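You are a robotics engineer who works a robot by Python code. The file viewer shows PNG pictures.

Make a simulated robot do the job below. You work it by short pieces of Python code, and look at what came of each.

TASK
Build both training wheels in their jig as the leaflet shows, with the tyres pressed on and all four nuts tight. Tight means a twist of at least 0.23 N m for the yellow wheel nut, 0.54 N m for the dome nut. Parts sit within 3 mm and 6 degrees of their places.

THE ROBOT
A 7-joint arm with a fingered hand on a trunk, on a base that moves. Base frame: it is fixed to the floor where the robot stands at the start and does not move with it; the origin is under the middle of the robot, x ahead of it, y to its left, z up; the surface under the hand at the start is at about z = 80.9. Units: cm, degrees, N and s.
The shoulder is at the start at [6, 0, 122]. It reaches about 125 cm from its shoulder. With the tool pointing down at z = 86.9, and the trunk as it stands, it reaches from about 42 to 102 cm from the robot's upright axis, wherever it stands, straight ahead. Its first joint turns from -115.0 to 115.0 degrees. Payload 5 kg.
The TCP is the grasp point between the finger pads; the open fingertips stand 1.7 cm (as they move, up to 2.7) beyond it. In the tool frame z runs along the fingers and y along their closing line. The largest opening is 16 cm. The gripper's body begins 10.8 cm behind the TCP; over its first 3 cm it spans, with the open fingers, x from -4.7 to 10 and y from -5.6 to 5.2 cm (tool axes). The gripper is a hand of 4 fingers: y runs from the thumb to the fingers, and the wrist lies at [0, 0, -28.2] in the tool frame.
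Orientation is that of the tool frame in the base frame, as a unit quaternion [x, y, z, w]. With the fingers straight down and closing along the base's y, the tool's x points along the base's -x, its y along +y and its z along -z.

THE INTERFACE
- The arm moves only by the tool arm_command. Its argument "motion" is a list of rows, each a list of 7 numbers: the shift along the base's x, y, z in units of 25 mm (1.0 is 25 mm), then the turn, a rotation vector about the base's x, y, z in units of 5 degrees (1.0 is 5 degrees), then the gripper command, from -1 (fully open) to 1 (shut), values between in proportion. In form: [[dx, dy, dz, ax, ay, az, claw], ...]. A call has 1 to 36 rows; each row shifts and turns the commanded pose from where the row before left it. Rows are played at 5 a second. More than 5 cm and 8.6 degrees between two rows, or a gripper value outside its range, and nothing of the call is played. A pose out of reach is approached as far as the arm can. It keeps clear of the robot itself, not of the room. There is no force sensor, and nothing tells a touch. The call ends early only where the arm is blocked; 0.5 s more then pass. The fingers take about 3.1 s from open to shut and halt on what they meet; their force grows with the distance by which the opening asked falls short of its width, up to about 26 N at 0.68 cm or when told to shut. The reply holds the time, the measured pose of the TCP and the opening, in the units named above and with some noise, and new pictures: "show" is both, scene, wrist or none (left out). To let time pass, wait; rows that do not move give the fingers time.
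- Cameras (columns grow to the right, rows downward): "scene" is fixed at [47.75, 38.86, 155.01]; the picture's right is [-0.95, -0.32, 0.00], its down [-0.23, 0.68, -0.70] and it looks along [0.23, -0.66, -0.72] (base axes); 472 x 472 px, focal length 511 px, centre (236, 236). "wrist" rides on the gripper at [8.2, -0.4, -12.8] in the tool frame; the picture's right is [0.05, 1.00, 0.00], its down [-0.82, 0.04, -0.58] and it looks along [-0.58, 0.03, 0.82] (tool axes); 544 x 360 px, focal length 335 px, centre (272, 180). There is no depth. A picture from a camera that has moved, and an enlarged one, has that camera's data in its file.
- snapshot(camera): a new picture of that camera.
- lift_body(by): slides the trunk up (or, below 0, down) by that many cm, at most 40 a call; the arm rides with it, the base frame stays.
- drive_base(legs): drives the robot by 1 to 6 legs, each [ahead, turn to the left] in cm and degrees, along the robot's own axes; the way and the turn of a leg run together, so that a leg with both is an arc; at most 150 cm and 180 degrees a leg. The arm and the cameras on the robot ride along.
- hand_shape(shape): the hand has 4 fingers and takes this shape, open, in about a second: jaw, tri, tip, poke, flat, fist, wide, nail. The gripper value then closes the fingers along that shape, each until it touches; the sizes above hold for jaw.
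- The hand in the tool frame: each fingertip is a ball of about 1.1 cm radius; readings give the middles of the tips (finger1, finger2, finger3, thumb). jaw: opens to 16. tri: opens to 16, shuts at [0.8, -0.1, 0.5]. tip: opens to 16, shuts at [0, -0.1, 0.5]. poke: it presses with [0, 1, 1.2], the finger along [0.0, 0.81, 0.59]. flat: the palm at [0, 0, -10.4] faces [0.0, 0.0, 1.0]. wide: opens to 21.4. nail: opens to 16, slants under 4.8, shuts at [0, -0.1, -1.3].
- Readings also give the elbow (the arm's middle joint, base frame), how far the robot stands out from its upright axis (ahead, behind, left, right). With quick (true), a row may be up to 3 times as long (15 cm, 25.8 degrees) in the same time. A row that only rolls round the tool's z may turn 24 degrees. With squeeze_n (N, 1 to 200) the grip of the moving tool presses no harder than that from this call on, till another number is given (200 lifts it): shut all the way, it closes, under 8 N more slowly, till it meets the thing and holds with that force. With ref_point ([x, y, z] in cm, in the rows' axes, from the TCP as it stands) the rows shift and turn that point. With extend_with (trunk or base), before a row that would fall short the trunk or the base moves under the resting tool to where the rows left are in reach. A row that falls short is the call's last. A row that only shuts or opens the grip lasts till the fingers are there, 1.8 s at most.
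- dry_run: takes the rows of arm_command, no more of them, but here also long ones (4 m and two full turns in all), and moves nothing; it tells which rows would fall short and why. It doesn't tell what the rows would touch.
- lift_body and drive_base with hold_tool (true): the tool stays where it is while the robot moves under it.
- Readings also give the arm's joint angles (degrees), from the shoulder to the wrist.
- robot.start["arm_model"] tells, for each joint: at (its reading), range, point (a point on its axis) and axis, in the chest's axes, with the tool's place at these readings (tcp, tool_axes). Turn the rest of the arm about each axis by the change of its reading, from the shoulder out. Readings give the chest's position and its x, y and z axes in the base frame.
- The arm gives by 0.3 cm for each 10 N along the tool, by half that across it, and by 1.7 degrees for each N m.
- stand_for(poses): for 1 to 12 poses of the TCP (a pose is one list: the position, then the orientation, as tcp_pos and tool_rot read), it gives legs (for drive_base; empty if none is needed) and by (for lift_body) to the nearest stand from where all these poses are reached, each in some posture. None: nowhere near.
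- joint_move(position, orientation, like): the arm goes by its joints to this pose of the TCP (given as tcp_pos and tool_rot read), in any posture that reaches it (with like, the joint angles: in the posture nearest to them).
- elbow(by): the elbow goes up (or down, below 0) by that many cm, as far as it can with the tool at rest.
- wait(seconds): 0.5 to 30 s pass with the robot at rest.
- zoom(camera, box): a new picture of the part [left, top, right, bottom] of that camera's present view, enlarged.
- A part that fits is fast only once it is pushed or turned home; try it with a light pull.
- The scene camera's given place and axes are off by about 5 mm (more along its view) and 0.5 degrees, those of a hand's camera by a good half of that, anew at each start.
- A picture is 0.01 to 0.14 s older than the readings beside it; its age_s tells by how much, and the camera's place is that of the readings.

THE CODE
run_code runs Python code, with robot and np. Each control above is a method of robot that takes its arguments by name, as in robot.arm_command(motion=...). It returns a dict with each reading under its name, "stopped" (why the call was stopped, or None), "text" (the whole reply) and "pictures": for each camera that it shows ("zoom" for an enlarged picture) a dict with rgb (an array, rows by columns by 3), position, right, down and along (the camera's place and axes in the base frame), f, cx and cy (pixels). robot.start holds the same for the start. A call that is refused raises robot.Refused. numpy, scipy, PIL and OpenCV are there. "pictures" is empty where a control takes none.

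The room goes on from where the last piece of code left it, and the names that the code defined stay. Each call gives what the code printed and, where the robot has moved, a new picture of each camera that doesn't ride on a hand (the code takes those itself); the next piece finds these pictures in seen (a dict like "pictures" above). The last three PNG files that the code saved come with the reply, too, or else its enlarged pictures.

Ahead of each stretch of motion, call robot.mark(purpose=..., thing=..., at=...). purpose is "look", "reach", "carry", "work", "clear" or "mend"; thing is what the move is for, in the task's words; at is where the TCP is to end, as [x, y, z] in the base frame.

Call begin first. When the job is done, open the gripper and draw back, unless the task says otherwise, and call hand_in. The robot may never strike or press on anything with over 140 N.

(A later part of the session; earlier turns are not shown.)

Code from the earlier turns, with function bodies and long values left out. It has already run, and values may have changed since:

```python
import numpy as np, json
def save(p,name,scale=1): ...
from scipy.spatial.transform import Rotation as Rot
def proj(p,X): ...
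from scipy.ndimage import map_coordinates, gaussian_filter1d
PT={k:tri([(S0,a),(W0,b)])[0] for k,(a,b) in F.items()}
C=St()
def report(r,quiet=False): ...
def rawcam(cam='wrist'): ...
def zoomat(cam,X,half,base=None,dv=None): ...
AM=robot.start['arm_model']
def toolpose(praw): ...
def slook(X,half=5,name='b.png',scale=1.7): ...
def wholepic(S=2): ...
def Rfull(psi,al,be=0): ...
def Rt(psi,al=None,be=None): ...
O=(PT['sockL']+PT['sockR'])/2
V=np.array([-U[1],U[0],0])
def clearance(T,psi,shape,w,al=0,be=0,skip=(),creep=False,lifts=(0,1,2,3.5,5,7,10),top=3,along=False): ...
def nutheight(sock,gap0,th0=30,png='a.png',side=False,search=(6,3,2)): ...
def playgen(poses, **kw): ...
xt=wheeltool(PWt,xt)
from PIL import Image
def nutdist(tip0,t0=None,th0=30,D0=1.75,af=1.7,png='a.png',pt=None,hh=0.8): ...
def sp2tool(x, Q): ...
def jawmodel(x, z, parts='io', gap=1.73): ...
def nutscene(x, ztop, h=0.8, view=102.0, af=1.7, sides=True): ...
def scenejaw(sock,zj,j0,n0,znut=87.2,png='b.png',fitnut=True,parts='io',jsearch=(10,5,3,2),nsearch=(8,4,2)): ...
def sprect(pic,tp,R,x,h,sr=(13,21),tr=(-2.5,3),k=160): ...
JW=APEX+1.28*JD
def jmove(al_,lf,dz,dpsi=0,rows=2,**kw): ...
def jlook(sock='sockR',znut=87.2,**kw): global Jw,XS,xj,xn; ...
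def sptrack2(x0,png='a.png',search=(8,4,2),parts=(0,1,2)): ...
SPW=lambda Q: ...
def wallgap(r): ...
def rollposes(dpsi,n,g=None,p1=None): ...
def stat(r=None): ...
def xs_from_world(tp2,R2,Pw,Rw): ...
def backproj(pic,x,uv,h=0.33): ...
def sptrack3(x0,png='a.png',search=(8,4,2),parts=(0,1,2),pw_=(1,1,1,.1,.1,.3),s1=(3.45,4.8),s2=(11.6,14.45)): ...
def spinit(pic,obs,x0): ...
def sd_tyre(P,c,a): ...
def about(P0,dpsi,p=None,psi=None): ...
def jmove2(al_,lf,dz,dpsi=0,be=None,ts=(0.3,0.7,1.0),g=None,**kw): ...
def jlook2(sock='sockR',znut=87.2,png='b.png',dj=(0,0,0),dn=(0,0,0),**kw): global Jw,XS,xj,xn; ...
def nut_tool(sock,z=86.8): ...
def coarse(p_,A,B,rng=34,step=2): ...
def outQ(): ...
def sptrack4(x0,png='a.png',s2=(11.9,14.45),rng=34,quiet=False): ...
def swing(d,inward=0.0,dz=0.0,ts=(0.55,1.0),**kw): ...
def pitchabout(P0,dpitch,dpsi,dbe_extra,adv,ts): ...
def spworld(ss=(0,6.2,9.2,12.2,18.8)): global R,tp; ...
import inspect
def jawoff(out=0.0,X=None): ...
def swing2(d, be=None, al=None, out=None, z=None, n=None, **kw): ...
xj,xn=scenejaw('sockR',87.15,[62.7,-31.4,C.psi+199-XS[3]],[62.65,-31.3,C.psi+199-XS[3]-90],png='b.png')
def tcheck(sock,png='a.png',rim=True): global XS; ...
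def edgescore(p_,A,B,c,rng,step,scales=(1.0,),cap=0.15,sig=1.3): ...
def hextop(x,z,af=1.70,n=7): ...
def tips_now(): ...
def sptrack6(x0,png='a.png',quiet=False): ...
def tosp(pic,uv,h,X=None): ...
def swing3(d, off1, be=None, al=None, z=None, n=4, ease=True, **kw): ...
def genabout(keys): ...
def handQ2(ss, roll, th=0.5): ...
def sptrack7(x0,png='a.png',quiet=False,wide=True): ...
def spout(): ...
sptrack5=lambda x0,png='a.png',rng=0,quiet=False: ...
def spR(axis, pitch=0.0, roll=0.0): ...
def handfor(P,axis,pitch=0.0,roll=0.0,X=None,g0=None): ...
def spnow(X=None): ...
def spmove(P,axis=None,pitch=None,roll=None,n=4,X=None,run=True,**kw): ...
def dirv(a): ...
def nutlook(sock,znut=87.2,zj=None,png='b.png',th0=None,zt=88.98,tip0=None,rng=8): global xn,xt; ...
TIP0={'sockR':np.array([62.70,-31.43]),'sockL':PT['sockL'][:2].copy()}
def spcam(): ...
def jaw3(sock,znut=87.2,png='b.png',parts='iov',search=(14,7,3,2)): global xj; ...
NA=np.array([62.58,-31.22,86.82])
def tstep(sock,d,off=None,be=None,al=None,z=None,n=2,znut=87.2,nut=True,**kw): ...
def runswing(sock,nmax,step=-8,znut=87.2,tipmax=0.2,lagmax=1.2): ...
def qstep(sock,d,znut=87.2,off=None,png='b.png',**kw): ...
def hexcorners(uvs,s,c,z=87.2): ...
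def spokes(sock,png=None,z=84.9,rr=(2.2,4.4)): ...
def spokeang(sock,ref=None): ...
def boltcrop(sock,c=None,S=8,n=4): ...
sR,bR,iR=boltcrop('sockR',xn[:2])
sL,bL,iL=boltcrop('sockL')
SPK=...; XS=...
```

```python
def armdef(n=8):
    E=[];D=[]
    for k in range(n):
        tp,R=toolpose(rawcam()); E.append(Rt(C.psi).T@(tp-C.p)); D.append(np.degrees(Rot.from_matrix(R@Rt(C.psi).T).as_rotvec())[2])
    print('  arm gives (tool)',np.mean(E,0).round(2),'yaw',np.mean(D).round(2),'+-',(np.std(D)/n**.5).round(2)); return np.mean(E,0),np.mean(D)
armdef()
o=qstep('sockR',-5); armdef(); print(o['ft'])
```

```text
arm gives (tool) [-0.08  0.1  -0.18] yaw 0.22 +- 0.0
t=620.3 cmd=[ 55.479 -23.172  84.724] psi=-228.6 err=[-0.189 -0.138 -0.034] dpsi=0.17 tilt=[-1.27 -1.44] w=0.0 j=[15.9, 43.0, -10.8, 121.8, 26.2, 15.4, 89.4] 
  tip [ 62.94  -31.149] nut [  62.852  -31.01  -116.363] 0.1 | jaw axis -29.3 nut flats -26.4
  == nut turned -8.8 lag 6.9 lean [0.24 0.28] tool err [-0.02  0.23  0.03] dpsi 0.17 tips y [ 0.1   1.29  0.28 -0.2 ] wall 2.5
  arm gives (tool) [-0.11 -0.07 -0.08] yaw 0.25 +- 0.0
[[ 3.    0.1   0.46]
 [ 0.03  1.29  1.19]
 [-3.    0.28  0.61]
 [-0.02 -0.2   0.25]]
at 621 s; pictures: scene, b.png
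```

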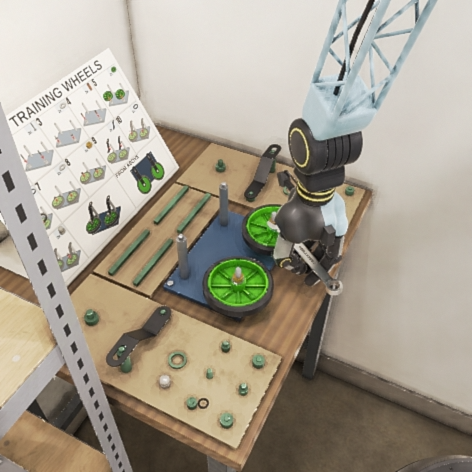

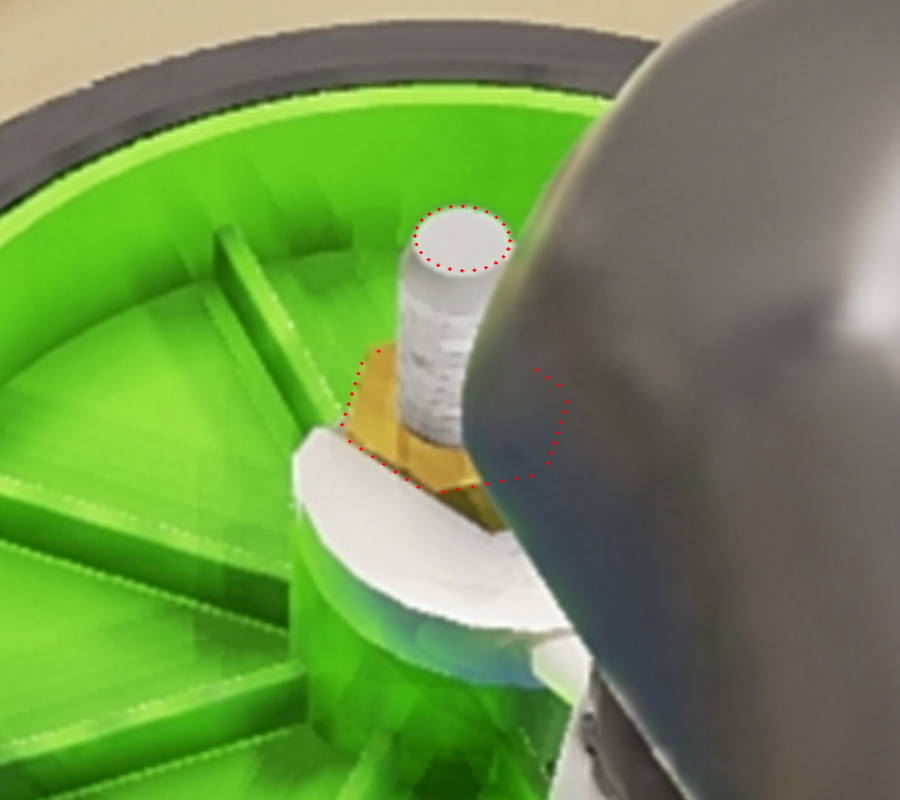

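```python
XS=sptrack7(XS); print(spnow()); save(wholepic(2),'c.png',1); slook(np.array([59,-22,86]),7,'b.png',1.9)
```

```text
spanner [ 0.948  0.887 -2.653 -4.342 -3.733 -4.148] rms 0.06 jaw [10.454 -0.222 -2.001] 0.36 0.57
(array([ 62.511, -30.806,  87.089]), array([-28.945,  -1.739,  -4.31 ]))
at 626 s; pictures: a.png, c.png, b.png
```

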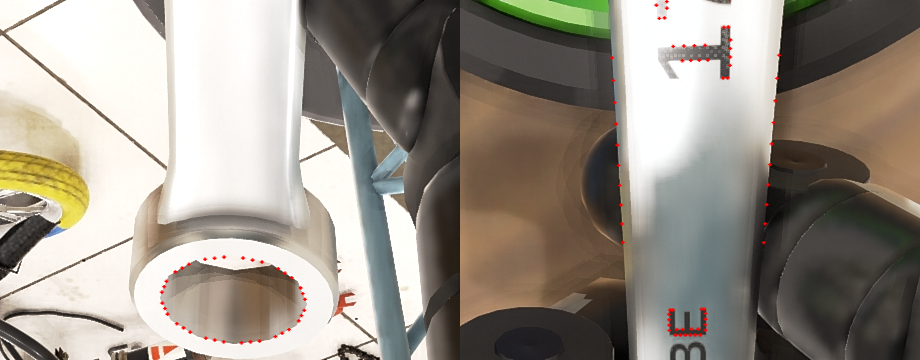

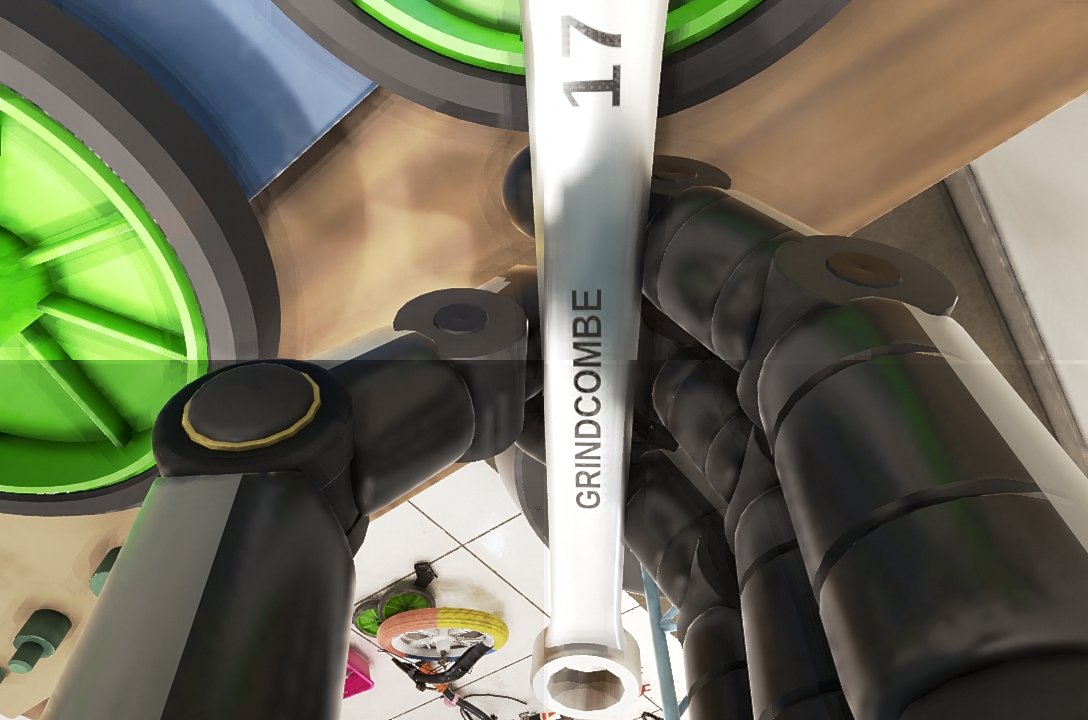

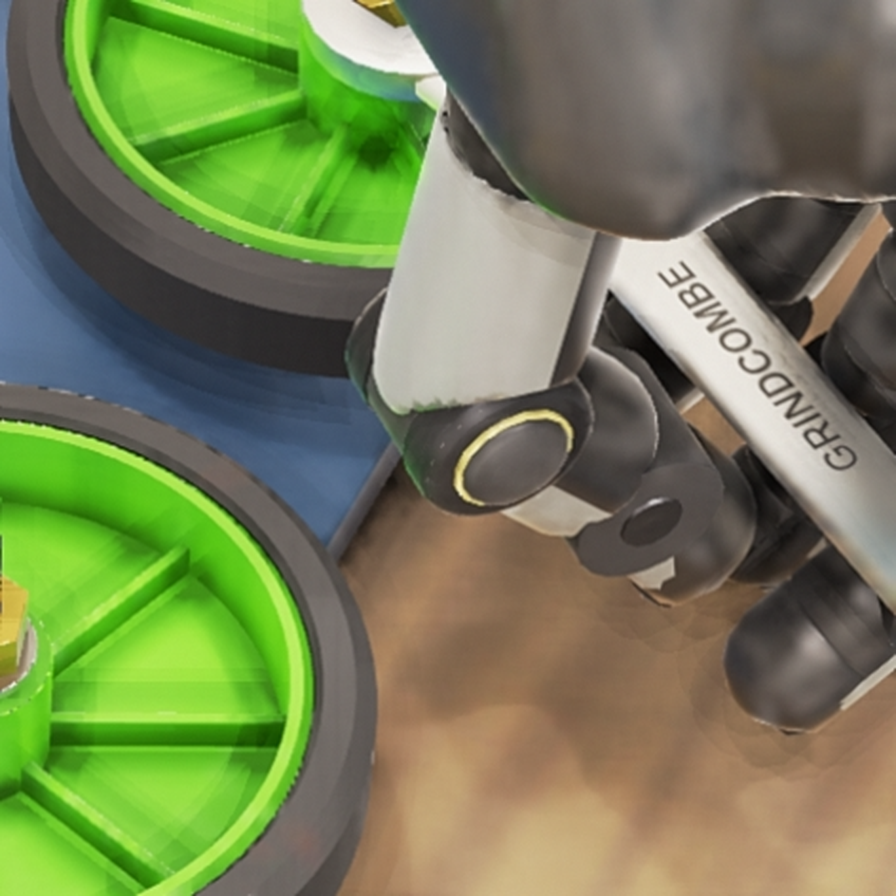

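```python
r=swing3(-7,None,n=3); print(np.array(r['fingertips']),Rt(C.psi).T@(np.array(r['tcp_pos'])-C.p)); armdef(1)
XS=sptrack7(XS); print(spnow()); slook(np.array([61,-27,86]),7,'b.png',1.9)
```

```text
t=628.9 cmd=[ 56.512 -22.366  84.724] psi=-235.6 err=[-0.492 -0.424 -0.064] dpsi=0.40 tilt=[-1.   -1.42] w=0.0 j=[13.6, 43.4, -12.6, 120.9, 29.3, 16.9, 94.4] 
[[ 2.93  0.3   0.64]
 [ 0.03  1.29  1.19]
 [-2.97  1.01  0.81]
 [-0.02 -0.2   0.25]] [0.069 0.646 0.067]
  arm gives (tool) [0.01 0.38 0.02] yaw 0.47 +- 0.0
spanner [ 0.918  0.518 -2.621  2.505  2.972  9.454] rms 0.51 jaw [10.494  0.554 -3.182] 0.3 0.22
(array([ 61.922, -31.239,  88.27 ]), array([-42.79 ,   4.971,   9.532]))
at 631 s; pictures: scene, a.png, b.png
```

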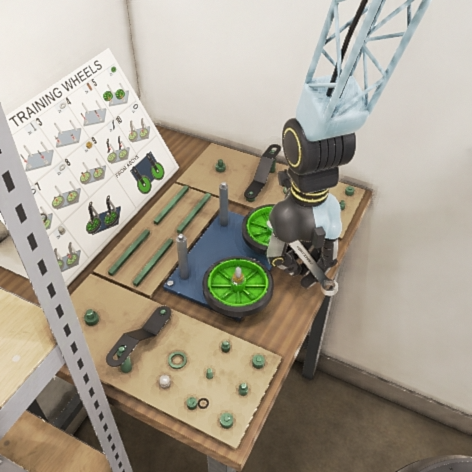

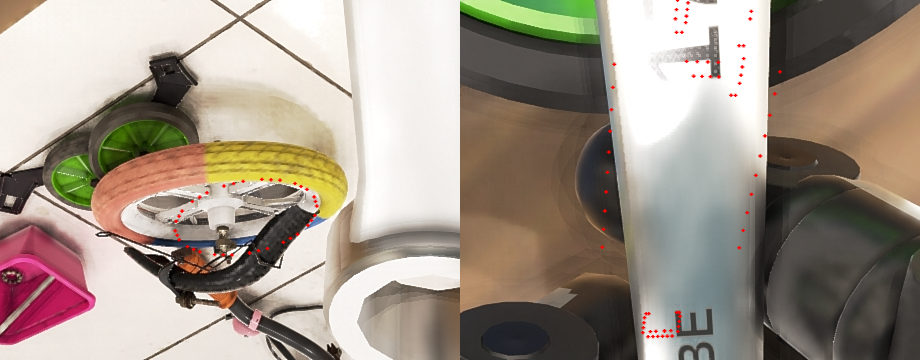

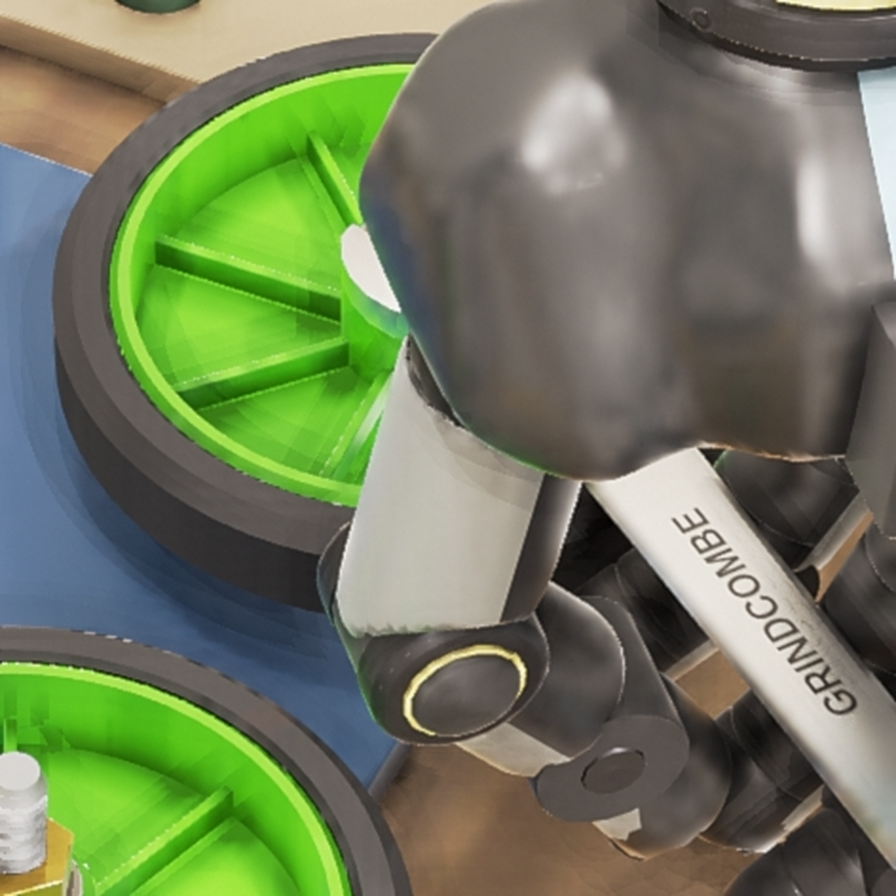

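```python
r=swing3(11.0,None,n=4); print(np.array(r['fingertips']))
XS=sptrack7([0.95,0.55,-2.3,-1,-3,-3]); print(spnow()); nutlook('sockR',tip0=xt-[.1,.15],th0=-118,rng=10)
```

```text
t=634.6 cmd=[ 54.935 -23.687  84.724] psi=-224.6 err=[ 0.015 -0.093 -0.014] dpsi=-0.09 tilt=[-1.18 -1.37] w=0.0 j=[17.1, 42.9, -10.3, 121.9, 24.9, 15.4, 86.3] 
[[ 2.95  0.03  0.48]
 [ 0.03  1.29  1.19]
 [-3.03 -0.09  0.56]
 [-0.02 -0.2   0.25]]
spanner [ 0.849  0.587 -2.604 -1.62  -3.032 -4.261] rms 0.12 jaw [10.404 -0.07  -2.069] 0.36 0.52
(array([ 62.339, -30.884,  87.155]), array([-27.661,  -1.033,  -4.328]))
  tip [ 62.949 -31.158] nut [  63.038  -30.955 -105.444] 0.3 | jaw axis -27.7 nut flats -15.4
at 635 s; pictures: scene, a.png, b.png
```

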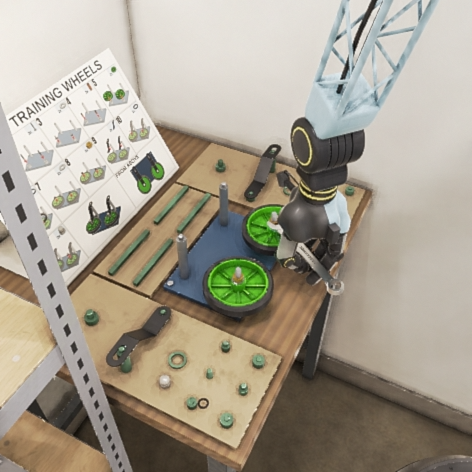

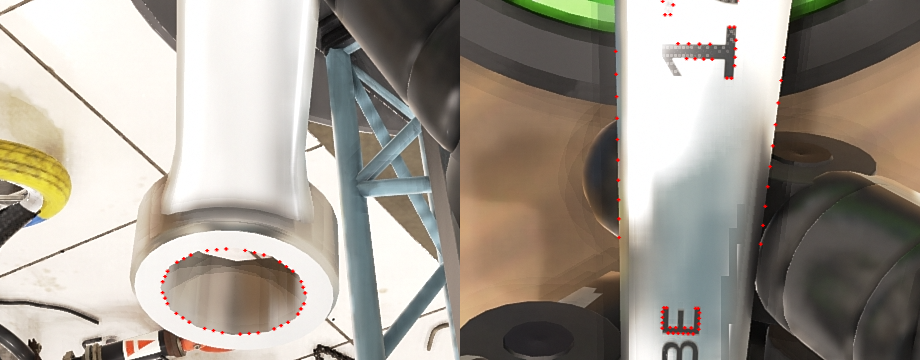

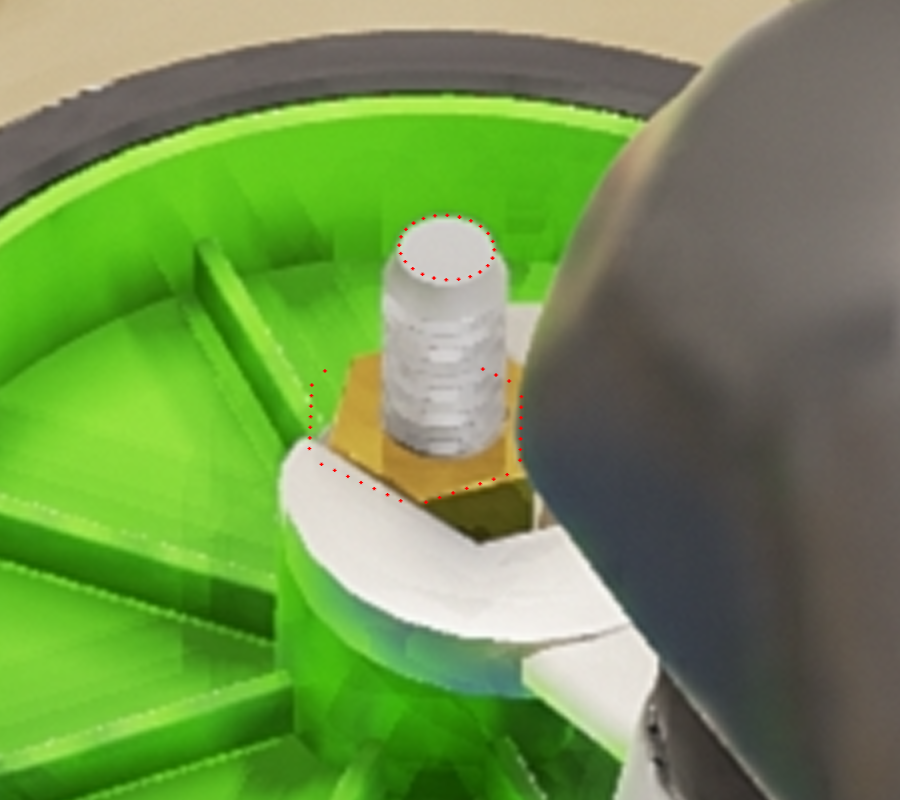

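```python
XF=np.array([0.85,0.76,-1.73,0.6,-5.3,-46.5])
def rows_of(gen):
    rows=[]; p,Rp=C.p.copy(),Rfull(C.psi,C.al,C.be)
    for q,a,al_,be_,g in gen:
        Rn_=Rfull(a,al_,be_); rv=np.degrees((Rn_*Rp.inv()).as_rotvec())/5; rows.append([*map(float,(np.array(q)-p)/2.5),*map(float,rv),float(g)]); p,Rp=np.array(q,float),Rn_
    return rows
def blendgen(P1,q1,X1,n,X0=None,P0=None,q0=None,g0=None,wt=None):
    X0=XS.copy() if X0 is None else X0
    if P0 is None: P0,q0=spnow(X0)
    wt=np.r_[.4,.75,np.ones(n-4),.7,.35] if wt is None else wt; gen=[]
    for t in np.cumsum(wt)/wt.sum():
        T,ps,al,be=handfor(P0+(np.array(P1)-P0)*t,*(q0+(np.array(q1)-q0)*t),X=X0+(X1-X0)*t,g0=g0); g0=[ps,al,be]; gen.append((T,ps,al,be,C.g))
    return gen
P0,q0=spnow(); P1=np.r_[NA[:2],87.05]-0.42*dirv(-27.5)
gen=blendgen(P1,[-27.3,0,0],XF,12)
for T,ps,al,be,g in gen[1::2]: print(T.round(2),round(ps,1),round(al,1),round(be,1),clearance(T,ps,'jaw',0,al,be,skip=('yL','yR'))[:2])
print(robot.dry_run(motion=rows_of(gen))['text']); stat()
```

```text
[ 55.09 -23.54  84.85] -224.5 5.2 2.2 [(0.47, 'wheelR', 'outer'), (2.2, 'wheelL', 'thumb')]
[ 55.32 -23.31  85.12] -224.3 14.4 2.7 [(0.42, 'wheelR', 'outer'), (2.56, 'wheelL', 'thumb')]
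[ 55.49 -23.15  85.44] -224.3 23.5 3.2 [(0.4, 'wheelR', 'outer'), (2.96, 'wheelL', 'thumb')]
[ 55.59 -23.05  85.8 ] -224.2 32.6 3.7 [(0.39, 'wheelR', 'outer'), (3.21, 'wheelL', 'thumb')]
[ 55.62 -23.01  86.16] -224.2 41.7 4.3 [(0.38, 'wheelR', 'outer'), (3.34, 'wheelL', 'thumb')]
[ 55.61 -23.01  86.35] -224.3 46.5 4.6 [(0.38, 'wheelR', 'outer'), (3.47, 'wheelL', 'thumb')]
every row is in reach
fingertips at the last pose, as now bent (base frame): [[57.9, -25.0, 86.3], [55.6, -23.3, 84.7], [53.8, -20.7, 85.9], [55.8, -22.9, 86.4]]
  elbow [41.51, -11.38, 155.65] wall gap 43.3 chest [0.08, -0.06, 121.99] out [63.1, 31.0, 35.0, 35.0]
at 635 s; pictures: scene
```

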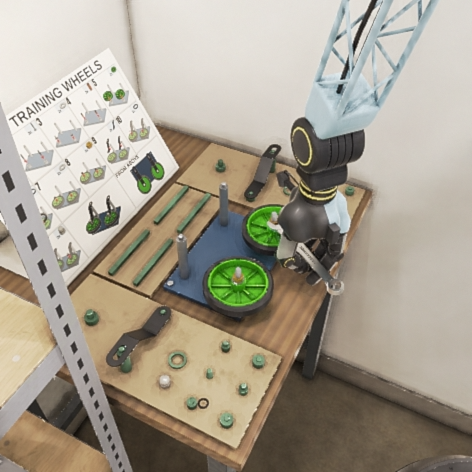

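```python
robot.mark(purpose='clear',thing='spanner',at=[54.3,-22.3,86.4])
r=playgen(gen[:7]); stat()
if wallgap(r)>25:
    r=playgen(gen[7:]); stat(); print(r['fingertips'])
    XS=sptrack7(XF); print(spnow()); nutlook('sockR',tip0=xt-[.1,.1],th0=-118,rng=10); slook(np.array([59,-27,86]),7,'c.png',1.9)
```

```text
t=636.4 cmd=[ 55.545 -23.089  85.618] psi=-224.2 err=[ 0.105 -0.051  0.042] dpsi=-0.23 tilt=[ 16.95 -21.09] w=0.0 j=[63.9, 48.5, 28.7, 125.7, 49.0, 9.1, 41.5] 
  elbow [25.64, -34.68, 152.09] wall gap 18.0 chest [0.1, -0.06, 121.98] out [59.4, 31.0, 35.0, 43.6]
at 636 s; pictures: scene
```

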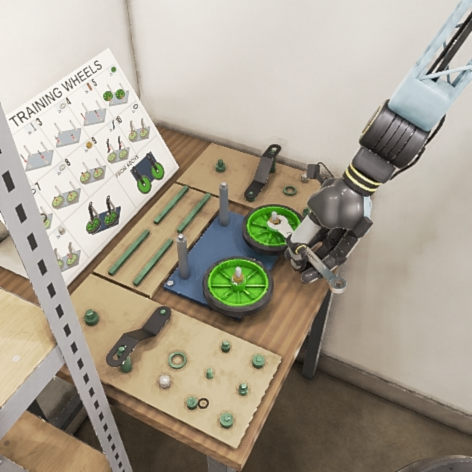

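```python
XS=sptrack7([0.85,0.7,-2.0,0,-4,-30]); print(spnow(),C.last['fingertips']); nutlook('sockR',tip0=xt-[.1,.1],th0=-118,rng=12); save(wholepic(2),'c.png',1)
print(AM['at'],AM['range'] if 'range' in AM else None)
```

```text
spanner [  0.826   0.712  -2.195  -1.092  -5.955 -32.515] rms 0.13 jaw [10.329  0.204 -0.993] 0.35 0.5
(array([ 62.338, -30.814,  86.998]), array([-26.001,  -1.405,  -4.555])) [[2.95, 0.03, 0.48], [0.03, 1.29, 1.19], [-3.03, -0.09, 0.56], [-0.02, -0.2, 0.25]]
  tip [ 62.939 -31.207] nut [  62.848  -31.061 -116.466] 0.38 | jaw axis -26.0 nut flats -26.5
[47.15, 18.89, 24.53, 109.71, -9.64, 53.38, -108.01] [[-112.0, 112.0], [-18.0, 155.0], [-147.0, 147.0], [2.0, 147.0], [-164.0, 164.0], [-115.0, 115.0], [-172.0, 172.0]]
at 636 s; pictures: a.png, b.png, c.png
```

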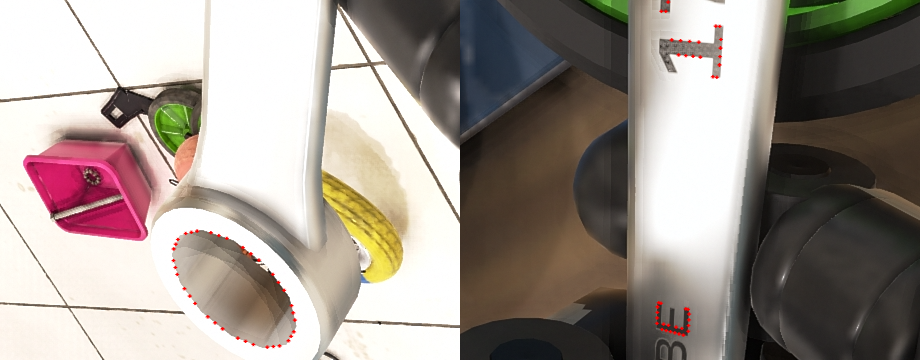

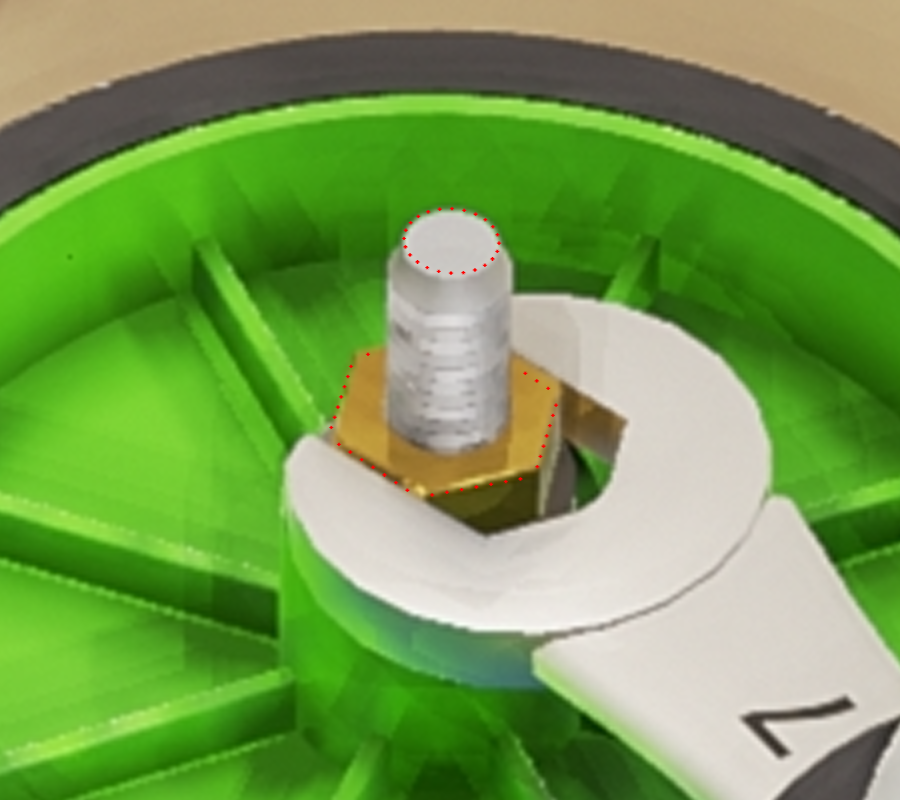

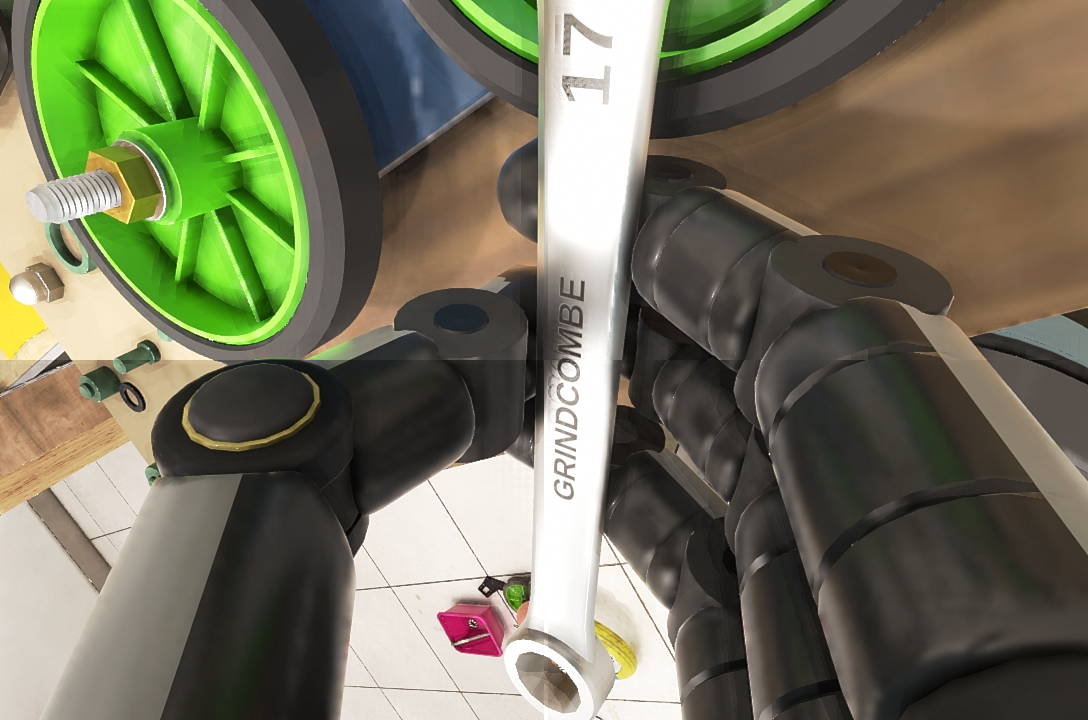

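```python
CH=dict(pos=np.array(C.last['chest position']),A=np.array(C.last['chest axes']).T)
def FKq(qd):
    q=np.radians(np.array(qd)-AM['at']); T=np.eye(4); el=None
    for k,(a,pt,ax) in enumerate(zip(q,AM['point'],AM['axis'])):
        ax=np.array(ax)/np.linalg.norm(ax); Rm=Rot.from_rotvec(ax*a).as_matrix(); M=np.eye(4); M[:3,:3]=Rm; M[:3,3]=np.array(pt)-Rm@np.array(pt)
        if k==3: el=CH['A']@(T[:3,:3]@pt+T[:3,3])+CH['pos']
        T=T@M
    return CH['A']@(T[:3,:3]@AM['tcp']+T[:3,3])+CH['pos'],CH['A']@T[:3,:3]@np.array(AM['tool_axes']).T,el
def Jq(q):
    p,R,_=FKq(q); J=np.zeros((6,7))
    for k in range(7):
        d=np.zeros(7); d[k]=.01; p1,R1,_=FKq(q+d); J[:,k]=np.r_[p1-p,np.degrees(Rot.from_matrix(R1@R.T).as_rotvec())]/.01
    return J
QS=np.array([[17.1,42.9,-10.3,121.9,24.9,15.4,86.3],[63.9,48.5,28.7,125.7,49.0,9.1,41.5],[38.6,74.0,13.9,56.4,-24.4,97.4,-12.9],[42.1,65.7,15.0,69.7,-25.1,76.9,-11.7],[54.0,53.6,20.3,95.7,-25.1,36.4,-9.2],[52.1,51.0,17.9,100.4,-22.4,32.7,-2.8],[44.0,46.1,7.4,109.6,-13.7,25.5,23.3],[39.1,43.2,2.5,119.4,1.5,15.5,43.8],[29.7,42.3,-3.2,121.9,11.1,14.4,61.1],[13.6,43.4,-12.6,120.9,29.3,16.9,94.4],[57.7,50.7,19.4,105.4,-15.3,27.4,6.6]])
print(FKq(QS[1])[2],C.last['elbow'])
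N=[]
for q in QS:
    n=np.linalg.svd(Jq(q))[2][-1]; n*=np.sign(n[0]); N.append(n); print(q,n.round(2),'n.q',(n@q).round(1))
N=np.array(N)
# rule: n.(q-q0)=0
q0,res,_,_=np.linalg.lstsq(np.vstack([N,np.eye(7)*.01]),np.r_[(N*QS).sum(1),np.zeros(7)],rcond=None); print(q0.round(1),((N*(QS-q0)).sum(1)).round(1))
```

```text
[ 25.589 -34.914 152.224] [25.64, -34.68, 152.09]
[ 17.1  42.9 -10.3 121.9  24.9  15.4  86.3] [ 0.24 -0.03  0.29 -0.   -0.68 -0.08  0.62] n.q 35.2
[ 63.9  48.5  28.7 125.7  49.    9.1  41.5] [ 0.17  0.07  0.2  -0.   -0.7  -0.12  0.65] n.q 11.2
[ 38.6  74.   13.9  56.4 -24.4  97.4 -12.9] [ 0.31  0.07  0.69 -0.   -0.55  0.14  0.31] n.q 50.1
[ 42.1  65.7  15.   69.7 -25.1  76.9 -11.7] [ 0.35  0.09  0.65 -0.   -0.56  0.15  0.33] n.q 52.0
[ 54.   53.6  20.3  95.7 -25.1  36.4  -9.2] [ 0.34  0.1   0.48 -0.   -0.64  0.13  0.47] n.q 49.6
[ 52.1  51.   17.9 100.4 -22.4  32.7  -2.8] [ 0.33  0.08  0.46 -0.   -0.64  0.11  0.5 ] n.q 46.4
[ 44.   46.1   7.4 109.6 -13.7  25.5  23.3] [ 0.32  0.03  0.4  -0.   -0.66  0.06  0.55] n.q 41.6
[ 39.1  43.2   2.5 119.4   1.5  15.5  43.8] [ 0.23  0.01  0.27 -0.   -0.69 -0.    0.63] n.q 36.4
[ 29.7  42.3  -3.2 121.9  11.1  14.4  61.1] [ 0.22 -0.01  0.26 -0.   -0.69 -0.03  0.63] n.q 36.1
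[ 13.6  43.4 -12.6 120.9  29.3  16.9  94.4] [ 0.27 -0.04  0.32 -0.   -0.67 -0.1   0.6 ] n.q 33.3
[ 57.7  50.7  19.4 105.4 -15.3  27.4   6.6] [ 0.3   0.08  0.39 -0.   -0.67  0.07  0.55] n.q 44.6
[  57.6 -144.4  -34.9   -0.4 -149.3  128.2 -108.5] [ 1.7 -1.6  0.  -0.3  0.7 -0.8 -3.7 -0.8  0.7  0.3  3.8]
at 636 s; pictures: none, as the robot has not moved
```

```python
def simik(q,poses,W,lam=0.0,sub=4,pull=0.0,q0=None):
    q=np.array(q,float); out=[]
    for T,Rw in poses:
        for k in range(sub):
            p,R,_=FKq(q); e=np.r_[T-p,np.degrees(Rot.from_matrix(Rw@R.T).as_rotvec())]/(sub-k); J=Jq(q); Wi=np.diag(1/np.array(W,float)); Ji=Wi@J.T@np.linalg.inv(J@Wi@J.T+lam*np.eye(6))
            dq=Ji@e
            if pull: dq+=(np.eye(7)-Ji@J)@(q0-q)*pull/sub
            q+=dq
        out.append((q.copy(),FKq(q)[2]))
    return out
off=FKq(QS[1])[0]-C.p; print(off)
po=[(T+off,Rt(ps,al,be)) for T,ps,al,be,g in gen]
gapof=lambda e:round(float((e-O)@V+34.62),1)
for W in ([1]*7,[1,1,1,1,3,1,3],[1,1,1,1,10,1,10],[1,1,1,1,10,1,1],[1,1,1,1,30,1,30]):
    o=simik(QS[0],po,W); print(W,o[6][0].round(1),gapof(o[6][1]),'end',o[-1][0].round(1),gapof(o[-1][1]))
for W in ([1]*7,[1,1,1,1,3,1,3],[1,1,1,1,10,1,10]):
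    o=simik(QS[1],po[7:],W); print(W,[gapof(e) for _,e in o],o[-1][0].round(1))
```

```text
[ 0.122 -0.157  0.016]
[1, 1, 1, 1, 1, 1, 1] [ 67.9  50.3  33.3 125.7  27.6   6.8  61.2] 15.6 end [ 88.2  65.4  47.1 124.7  23.4  10.3  50.8] 4.2
[1, 1, 1, 1, 3, 1, 3] [ 69.   50.9  34.6 125.7  18.2   6.4  70.2] 15.0 end [ 89.6  66.8  48.8 124.7  11.8   9.7  61.7] 3.6
[1, 1, 1, 1, 10, 1, 10] [ 69.3  51.1  35.1 125.7  15.1   6.3  73.2] 14.8 end [ 90.   67.2  49.3 124.7   8.    9.6  65.3] 3.4
[1, 1, 1, 1, 10, 1, 1] [ 68.2  50.4  33.6 125.7  25.3   6.7  63.4] 15.5 end [ 88.1  65.2  46.9 124.7  24.6  10.4  49.8] 4.3
[1, 1, 1, 1, 30, 1, 30] [ 69.4  51.1  35.2 125.7  14.2   6.3  74. ] 14.8 end [ 90.1  67.3  49.4 124.7   7.    9.6  66.3] 3.4
[1, 1, 1, 1, 1, 1, 1] [14.0, 10.9, 8.3, 6.8, 6.1] [ 84.2  61.8  42.2 124.7  47.   13.5  29.2]
[1, 1, 1, 1, 3, 1, 3] [13.9, 10.7, 8.0, 6.5, 5.7] [ 84.9  62.4  43.1 124.7  43.6  12.8  32.2]
[1, 1, 1, 1, 10, 1, 10] [13.8, 10.6, 7.9, 6.3, 5.6] [ 85.2  62.6  43.4 124.7  42.4  12.6  33.3]
at 636 s; pictures: none, as the robot has not moved
```

```python
def nullwalk(q,steps,d=-2.0):
    q=np.array(q,float); T,Rw,_=FKq(q); out=[]; n0=None
    for k in range(steps):
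        n=np.linalg.svd(Jq(q))[2][-1]; n*=np.sign(n[0]) if n0 is None else np.sign(n@n0); n0=n.copy(); q=q+n*d; q=simik(q,[(T,Rw)],[1]*7,sub=1)[0][0]; out.append((q.copy(),FKq(q)[2]))
    return out
for q,e in nullwalk(QS[1],60)[3::4]:
    o=simik(q,po[7:],[1]*7); print(q.round(0),e.round(1),gapof(e),'-> after roll',gapof(o[-1][1]),o[-1][0].round(0))
```

```text
[ 62.  48.  27. 126.  55.  10.  36.] [ 26.3 -34.2 152.6] 18.6 -> after roll 7.0 [ 82.  60.  40. 125.  54.  15.  23.]
[ 60.  47.  25. 126.  60.  12.  32.] [ 27.1 -33.3 153. ] 19.6 -> after roll 8.4 [ 80.  58.  37. 125.  61.  18.  17.]
[ 58.  46.  22. 126.  65.  13.  27.] [ 28.2 -32.2 153.5] 20.9 -> after roll 10.3 [ 76.  56.  32. 125.  68.  22.  12.]
[ 55.  46.  18. 126.  70.  16.  23.] [ 29.4 -30.8 153.9] 22.4 -> after roll 12.7 [ 70.  54.  26. 125.  74.  27.   8.]
[ 51.  45.  14. 126.  74.  18.  20.] [ 30.8 -29.2 154.4] 24.2 -> after roll 15.3 [ 65.  52.  20. 125.  78.  32.   5.]
[ 47.  44.  10. 126.  77.  21.  18.] [ 32.4 -27.4 154.7] 26.2 -> after roll 17.8 [ 60.  51.  14. 125.  82.  36.   4.]
[ 43.  44.   5. 126.  80.  25.  17.] [ 34.  -25.5 154.9] 28.3 -> after roll 20.2 [ 55.  50.   9. 125.  84.  40.   3.]
[ 39.  44.  -0. 126.  83.  28.  16.] [ 35.6 -23.5 155. ] 30.5 -> after roll 22.5 [ 50.  50.   3. 125.  86.  44.   3.]
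[ 34.  44.  -6. 126.  85.  31.  15.] [ 37.2 -21.4 154.9] 32.8 -> after roll 24.8 [ 45.  50.  -2. 125.  88.  48.   2.]
[ 29.  44. -11. 126.  87.  35.  14.] [ 38.8 -19.3 154.6] 35.1 -> after roll 27.1 [ 41.  50.  -7. 125.  90.  52.   2.]
[ 25.  45. -16. 126.  88.  38.  14.] [ 40.4 -17.2 154.2] 37.4 -> after roll 29.4 [ 36.  50. -12. 125.  91.  56.   2.]
[ 20.  46. -21. 126.  90.  42.  14.] [ 42.  -15.  153.6] 39.9 -> after roll 31.7 [ 32.  51. -17. 125.  93.  59.   2.]
[ 16.  48. -26. 126.  92.  46.  14.] [ 43.6 -12.7 152.7] 42.3 -> after roll 34.0 [ 28.  52. -22. 125.  95.  63.   3.]
[ 12.  49. -31. 126.  93.  50.  14.] [ 45.2 -10.3 151.6] 44.9 -> after roll 36.3 [ 24.  54. -26. 125.  96.  67.   3.]
[  8.  52. -36. 126.  95.  54.  15.] [ 46.7  -8.  150.3] 47.5 -> after roll 38.6 [ 20.  56. -31. 125.  98.  71.   4.]
at 636 s; pictures: none, as the robot has not moved
```

```python
r=robot.elbow(by=2.8); report(r); stat(); print(r['text'][:300])
o=simik(r['joint angles'],po[7:],[1]*7); print([gapof(e) for _,e in o])
if gapof(o[-1][1])>13:
    g2=blendgen(P1,[-26.8,0,0],np.array([0.83,0.76,-1.8,0.3,-5.3,-45.5]),6); r=playgen(g2); stat(); print(r['fingertips'])
    XS=sptrack7(XF); print(spnow()); nutlook('sockR',tip0=xt-[.1,.1],th0=-117,rng=12)
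```

```text
t=637.9 cmd=[ 55.545 -23.089  85.618] psi=-224.2 err=[ 0.025 -0.141  0.082] dpsi=-0.12 tilt=[ 17.12 -21.25] w=0.0 j=[48.4, 44.6, 10.5, 125.8, 77.2, 21.1, 18.0] 
  elbow [31.87, -27.82, 154.5] wall gap 25.7 chest [0.09, -0.04, 122.03] out [59.3, 31.0, 35.0, 38.6]
t: 637.9
tcp_pos: [55.57, -23.23, 85.7]
tool_rot: [0.898, -0.366, 0.119, -0.215]
width: 0.0
shape: jaw
fingertips: [[2.95, 0.03, 0.48], [0.03, 1.29, 1.19], [-3.03, -0.09, 0.56], [-0.02, -0.2, 0.25]]
joint angles: [48.4, 44.6, 10.5, 125.8, 77.2, 21.1, 18.0]
elbow: [31.87, -27.82, 154.5]
trunk travel 
[23.4, 21.3, 19.4, 18.1, 17.4]
t=639.5 cmd=[ 55.592 -23.06   86.279] psi=-224.0 err=[-0.022 -0.17  -0.029] dpsi=-0.13 tilt=[ 26.83 -31.26] w=0.0 j=[60.2, 50.8, 15.0, 124.5, 80.2, 34.9, 5.3] 
  elbow [27.67, -35.36, 150.39] wall gap 17.6 chest [-0.07, -0.09, 122.08] out [59.5, 31.0, 35.0, 45.5]
[[2.95, 0.03, 0.48], [0.03, 1.29, 1.19], [-3.03, -0.09, 0.56], [-0.02, -0.2, 0.25]]
spanner [  0.853   0.769  -2.068  -0.21   -5.892 -45.842] rms 0.08 jaw [10.358  0.464 -0.808] 0.37 0.47
(array([ 62.156, -31.071,  87.221]), array([-26.022,  -0.053,  -0.392]))
  tip [ 62.71  -31.409] nut [  62.659  -31.483 -114.324] 0.22 | jaw axis -26.0 nut flats -24.3
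at 639 s; pictures: scene, a.png, b.png
```

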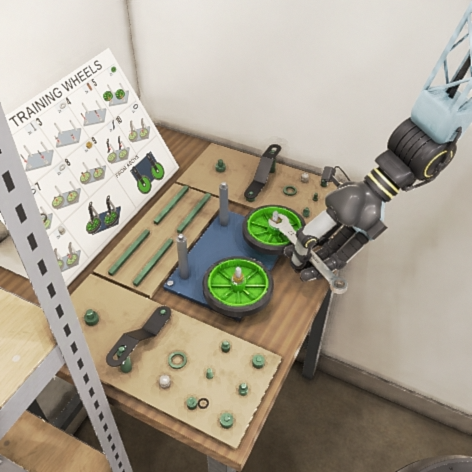

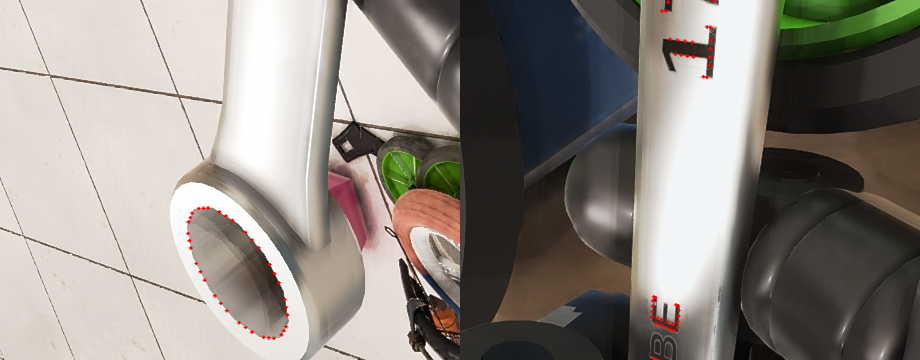

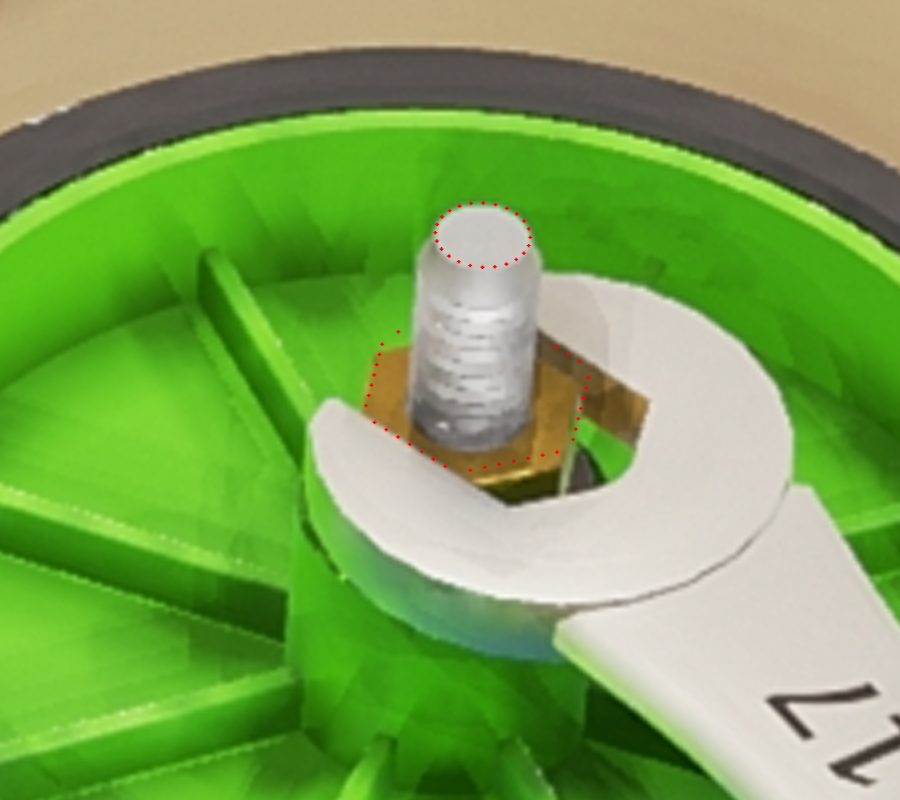

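```python
xR=xn.copy(); nutlook('sockL',th0=7.7,rng=14,png='b.png'); TIP0['sockL']=xt.copy(); xL=xn.copy()
print('scene-cmd offset right (fork)',np.array([62.69,-31.33])-np.array([62.58,-31.22]))
axL=(xL[2]+90)%60; print(axL)
NL=np.array([xL[0]-0.1,xL[1]+0.08,86.85]); P0,q0=spnow()
def spline(keys,n,X=None):
    # keys: list of (P,q); Catmull-like corner rounding by dense linear resample + smoothing
    K=np.array([np.r_[P,q] for P,q in keys]); d=np.maximum(np.linalg.norm(np.diff(K[:,:3],axis=0),axis=1),np.abs(np.diff(K[:,3]))/5); s=np.r_[0,np.cumsum(d)]
    ss=np.linspace(0,s[-1],400); D=np.stack([np.interp(ss,s,K[:,k]) for k in range(6)],1); sg=0.35/s[-1]*400
    Dp=np.vstack([2*D[0]-D[60:0:-1],D,2*D[-1]-D[-2:-62:-1]]); D=gaussian_filter1d(Dp,sg,axis=0)[60:-60]
    u=np.linspace(0,1,n+1)[1:]; u=u*u*(3-2*u)*.85+.15*u; gen=[]; g0=None
    for t in u:
        v=np.array([np.interp(t*399,np.arange(400),D[:,k]) for k in range(6)]); T,ps,al,be=handfor(v[:3],*v[3:],X=X,g0=g0); g0=[ps,al,be]; gen.append((T,ps,al,be,C.g))
    return gen
keys=[(P0,q0),(P0-2.0*dirv(q0[0])+[0,0,.1],[q0[0],0,0]),(np.array([62.0,-23.4,87.9]),[7,0,0]),(NL-2.6*dirv(axL)+[0,0,.45],[axL,0,0]),(NL-1.85*dirv(axL)+[0,0,.3],[axL,0,0])]
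gen=spline(keys,24)
o=simik(C.last['joint angles'],[(T+off,Rt(ps,al,be)) for T,ps,al,be,g in gen],[1]*7,sub=2)
for (T,ps,al,be,g),(q,e) in list(zip(gen,o))[1::2]: print(T.round(2),round(ps,1),round(al,1),gapof(e),clearance(T,ps,'jaw',0,al,be,skip=('yL','yR'))[:2],(T+Rt(ps,al,be)@sp2tool(XS,JW)[0]).round(1))
print(o[-1][0].round(0))
```

```text
tip [ 64.984 -15.541] nut [ 64.942 -15.456   8.471] 0.15 | jaw axis -26.0 nut flats 98.5
scene-cmd offset right (fork) [ 0.11 -0.11]
38.47078159780186
[ 55.17 -22.85  86.3 ] -224.0 45.6 17.7 [(0.81, 'wheelR', 'outer'), (3.69, 'wheelL', 'thumb')] [ 61.7 -30.9  87.2]
[ 54.32 -22.43  86.35] -224.0 45.8 17.4 [(1.71, 'wheelR', 'outer'), (4.16, 'wheelL', 'thumb')] [ 60.9 -30.4  87.3]
[ 53.49 -21.86  86.44] -220.4 45.9 17.7 [(2.65, 'wheelR', 'outer'), (4.64, 'wheelL', 'thumb')] [ 60.5 -29.4  87.4]
[ 52.92 -21.3   86.58] -212.7 45.9 18.9 [(3.14, 'wheelR', 'outer'), (5.01, 'wheelL', 'thumb')] [ 60.9 -27.9  87.5]
[ 52.45 -20.8   86.73] -204.2 45.9 20.1 [(3.23, 'wheelR', 'outer'), (4.7, 'wheelL', 'outer')] [ 61.3 -26.1  87.7]
[ 52.18 -20.4   86.89] -195.2 45.9 21.5 [(2.8, 'wheelR', 'outer'), (4.29, 'wheelL', 'outer')] [ 61.8 -24.3  87.8]
[ 52.02 -20.11  86.86] -186.0 45.9 22.7 [(2.05, 'wheelR', 'outer'), (3.9, 'wheelL', 'outer')] [ 62.1 -22.4  87.8]
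[ 52.02 -19.89  86.7 ] -177.2 45.9 23.9 [(1.33, 'wheelR', 'outer'), (3.52, 'wheelL', 'outer')] [ 62.4 -20.6  87.6]
[ 52.23 -19.71  86.55] -169.3 45.9 25.1 [(0.76, 'wheelR', 'outer'), (3.08, 'wheelL', 'outer')] [ 62.6 -19.   87.5]
[ 52.54 -19.55  86.42] -162.8 45.9 26.1 [(0.43, 'wheelR', 'outer'), (2.62, 'wheelL', 'outer')] [ 62.7 -17.7  87.4]
[ 52.99 -19.27  86.3 ] -159.7 45.9 26.8 [(0.33, 'wheelR', 'outer'), (2.08, 'wheelL', 'outer')] [ 63.1 -16.8  87.2]
[ 53.33 -19.    86.21] -159.5 45.9 27.0 [(0.32, 'wheelR', 'outer'), (1.66, 'wheelL', 'outer')] [ 63.4 -16.5  87.1]
[ 40.  56.   4. 102.  26.  64.  13.]
at 639 s; pictures: b.png
```

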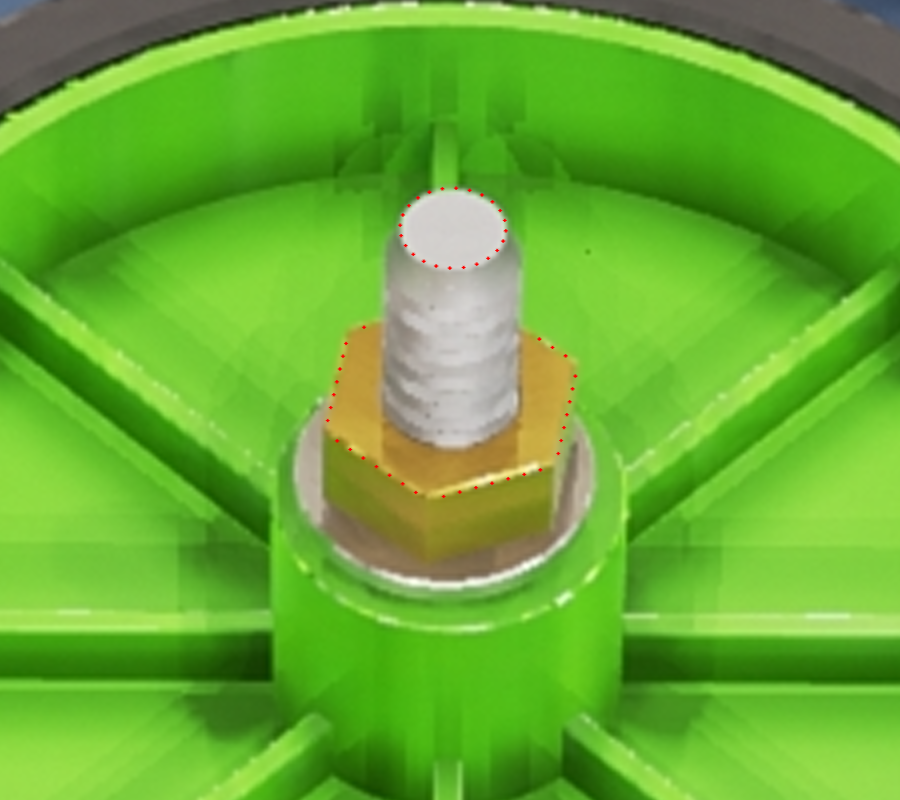

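```python
for out in (1.85,1.0,0.35):
    T,ps,al,be=handfor(NL-out*dirv(axL)+[0,0,.1],axL,0,0); print(out,clearance(T,ps,'jaw',-2.1,al,be,skip=('yL','yR')),clearance(T,ps,'jaw',0.4,al,be,skip=('yL','yR'))[:2])
r=spmove(P0-1.7*dirv(q0[0])+[0,0,.08],q0[0],0,0,n=4)
XS=sptrack7(XS); print(spnow()); slook(np.r_[PT['sockR'][:2],87.2],3,'b.png',2)
```

```text
1.85 [(1.0, 'wheelR', 'outer'), (1.69, 'wheelL', 'outer'), (4.86, 'plate', 'outer')] [(0.13, 'wheelR', 'outer'), (1.66, 'wheelL', 'outer')]
1.0 [(0.88, 'wheelL', 'outer'), (1.07, 'wheelR', 'outer'), (4.6, 'plate', 'outer')] [(0.26, 'wheelR', 'outer'), (0.84, 'wheelL', 'outer')]
0.35 [(0.26, 'wheelL', 'outer'), (1.17, 'wheelR', 'outer'), (4.42, 'plate', 'outer')] [(0.23, 'wheelL', 'outer'), (0.41, 'wheelR', 'outer')]
t=640.5 cmd=[ 54.069 -22.31   86.361] psi=-224.0 err=[ 0.041 -0.12   0.209] dpsi=-0.25 tilt=[ 26.76 -31.18] w=0.0 j=[61.4, 50.2, 15.2, 126.8, 81.7, 34.7, 2.5] 
spanner [  0.865   0.815  -2.103  -0.775  -4.789 -48.066] rms 0.03 jaw [10.388  0.427 -1.015] 0.36 0.48
(array([ 60.553, -30.425,  87.473]), array([-26.421,   1.172,  -2.272]))
at 641 s; pictures: scene, a.png, b.png
```

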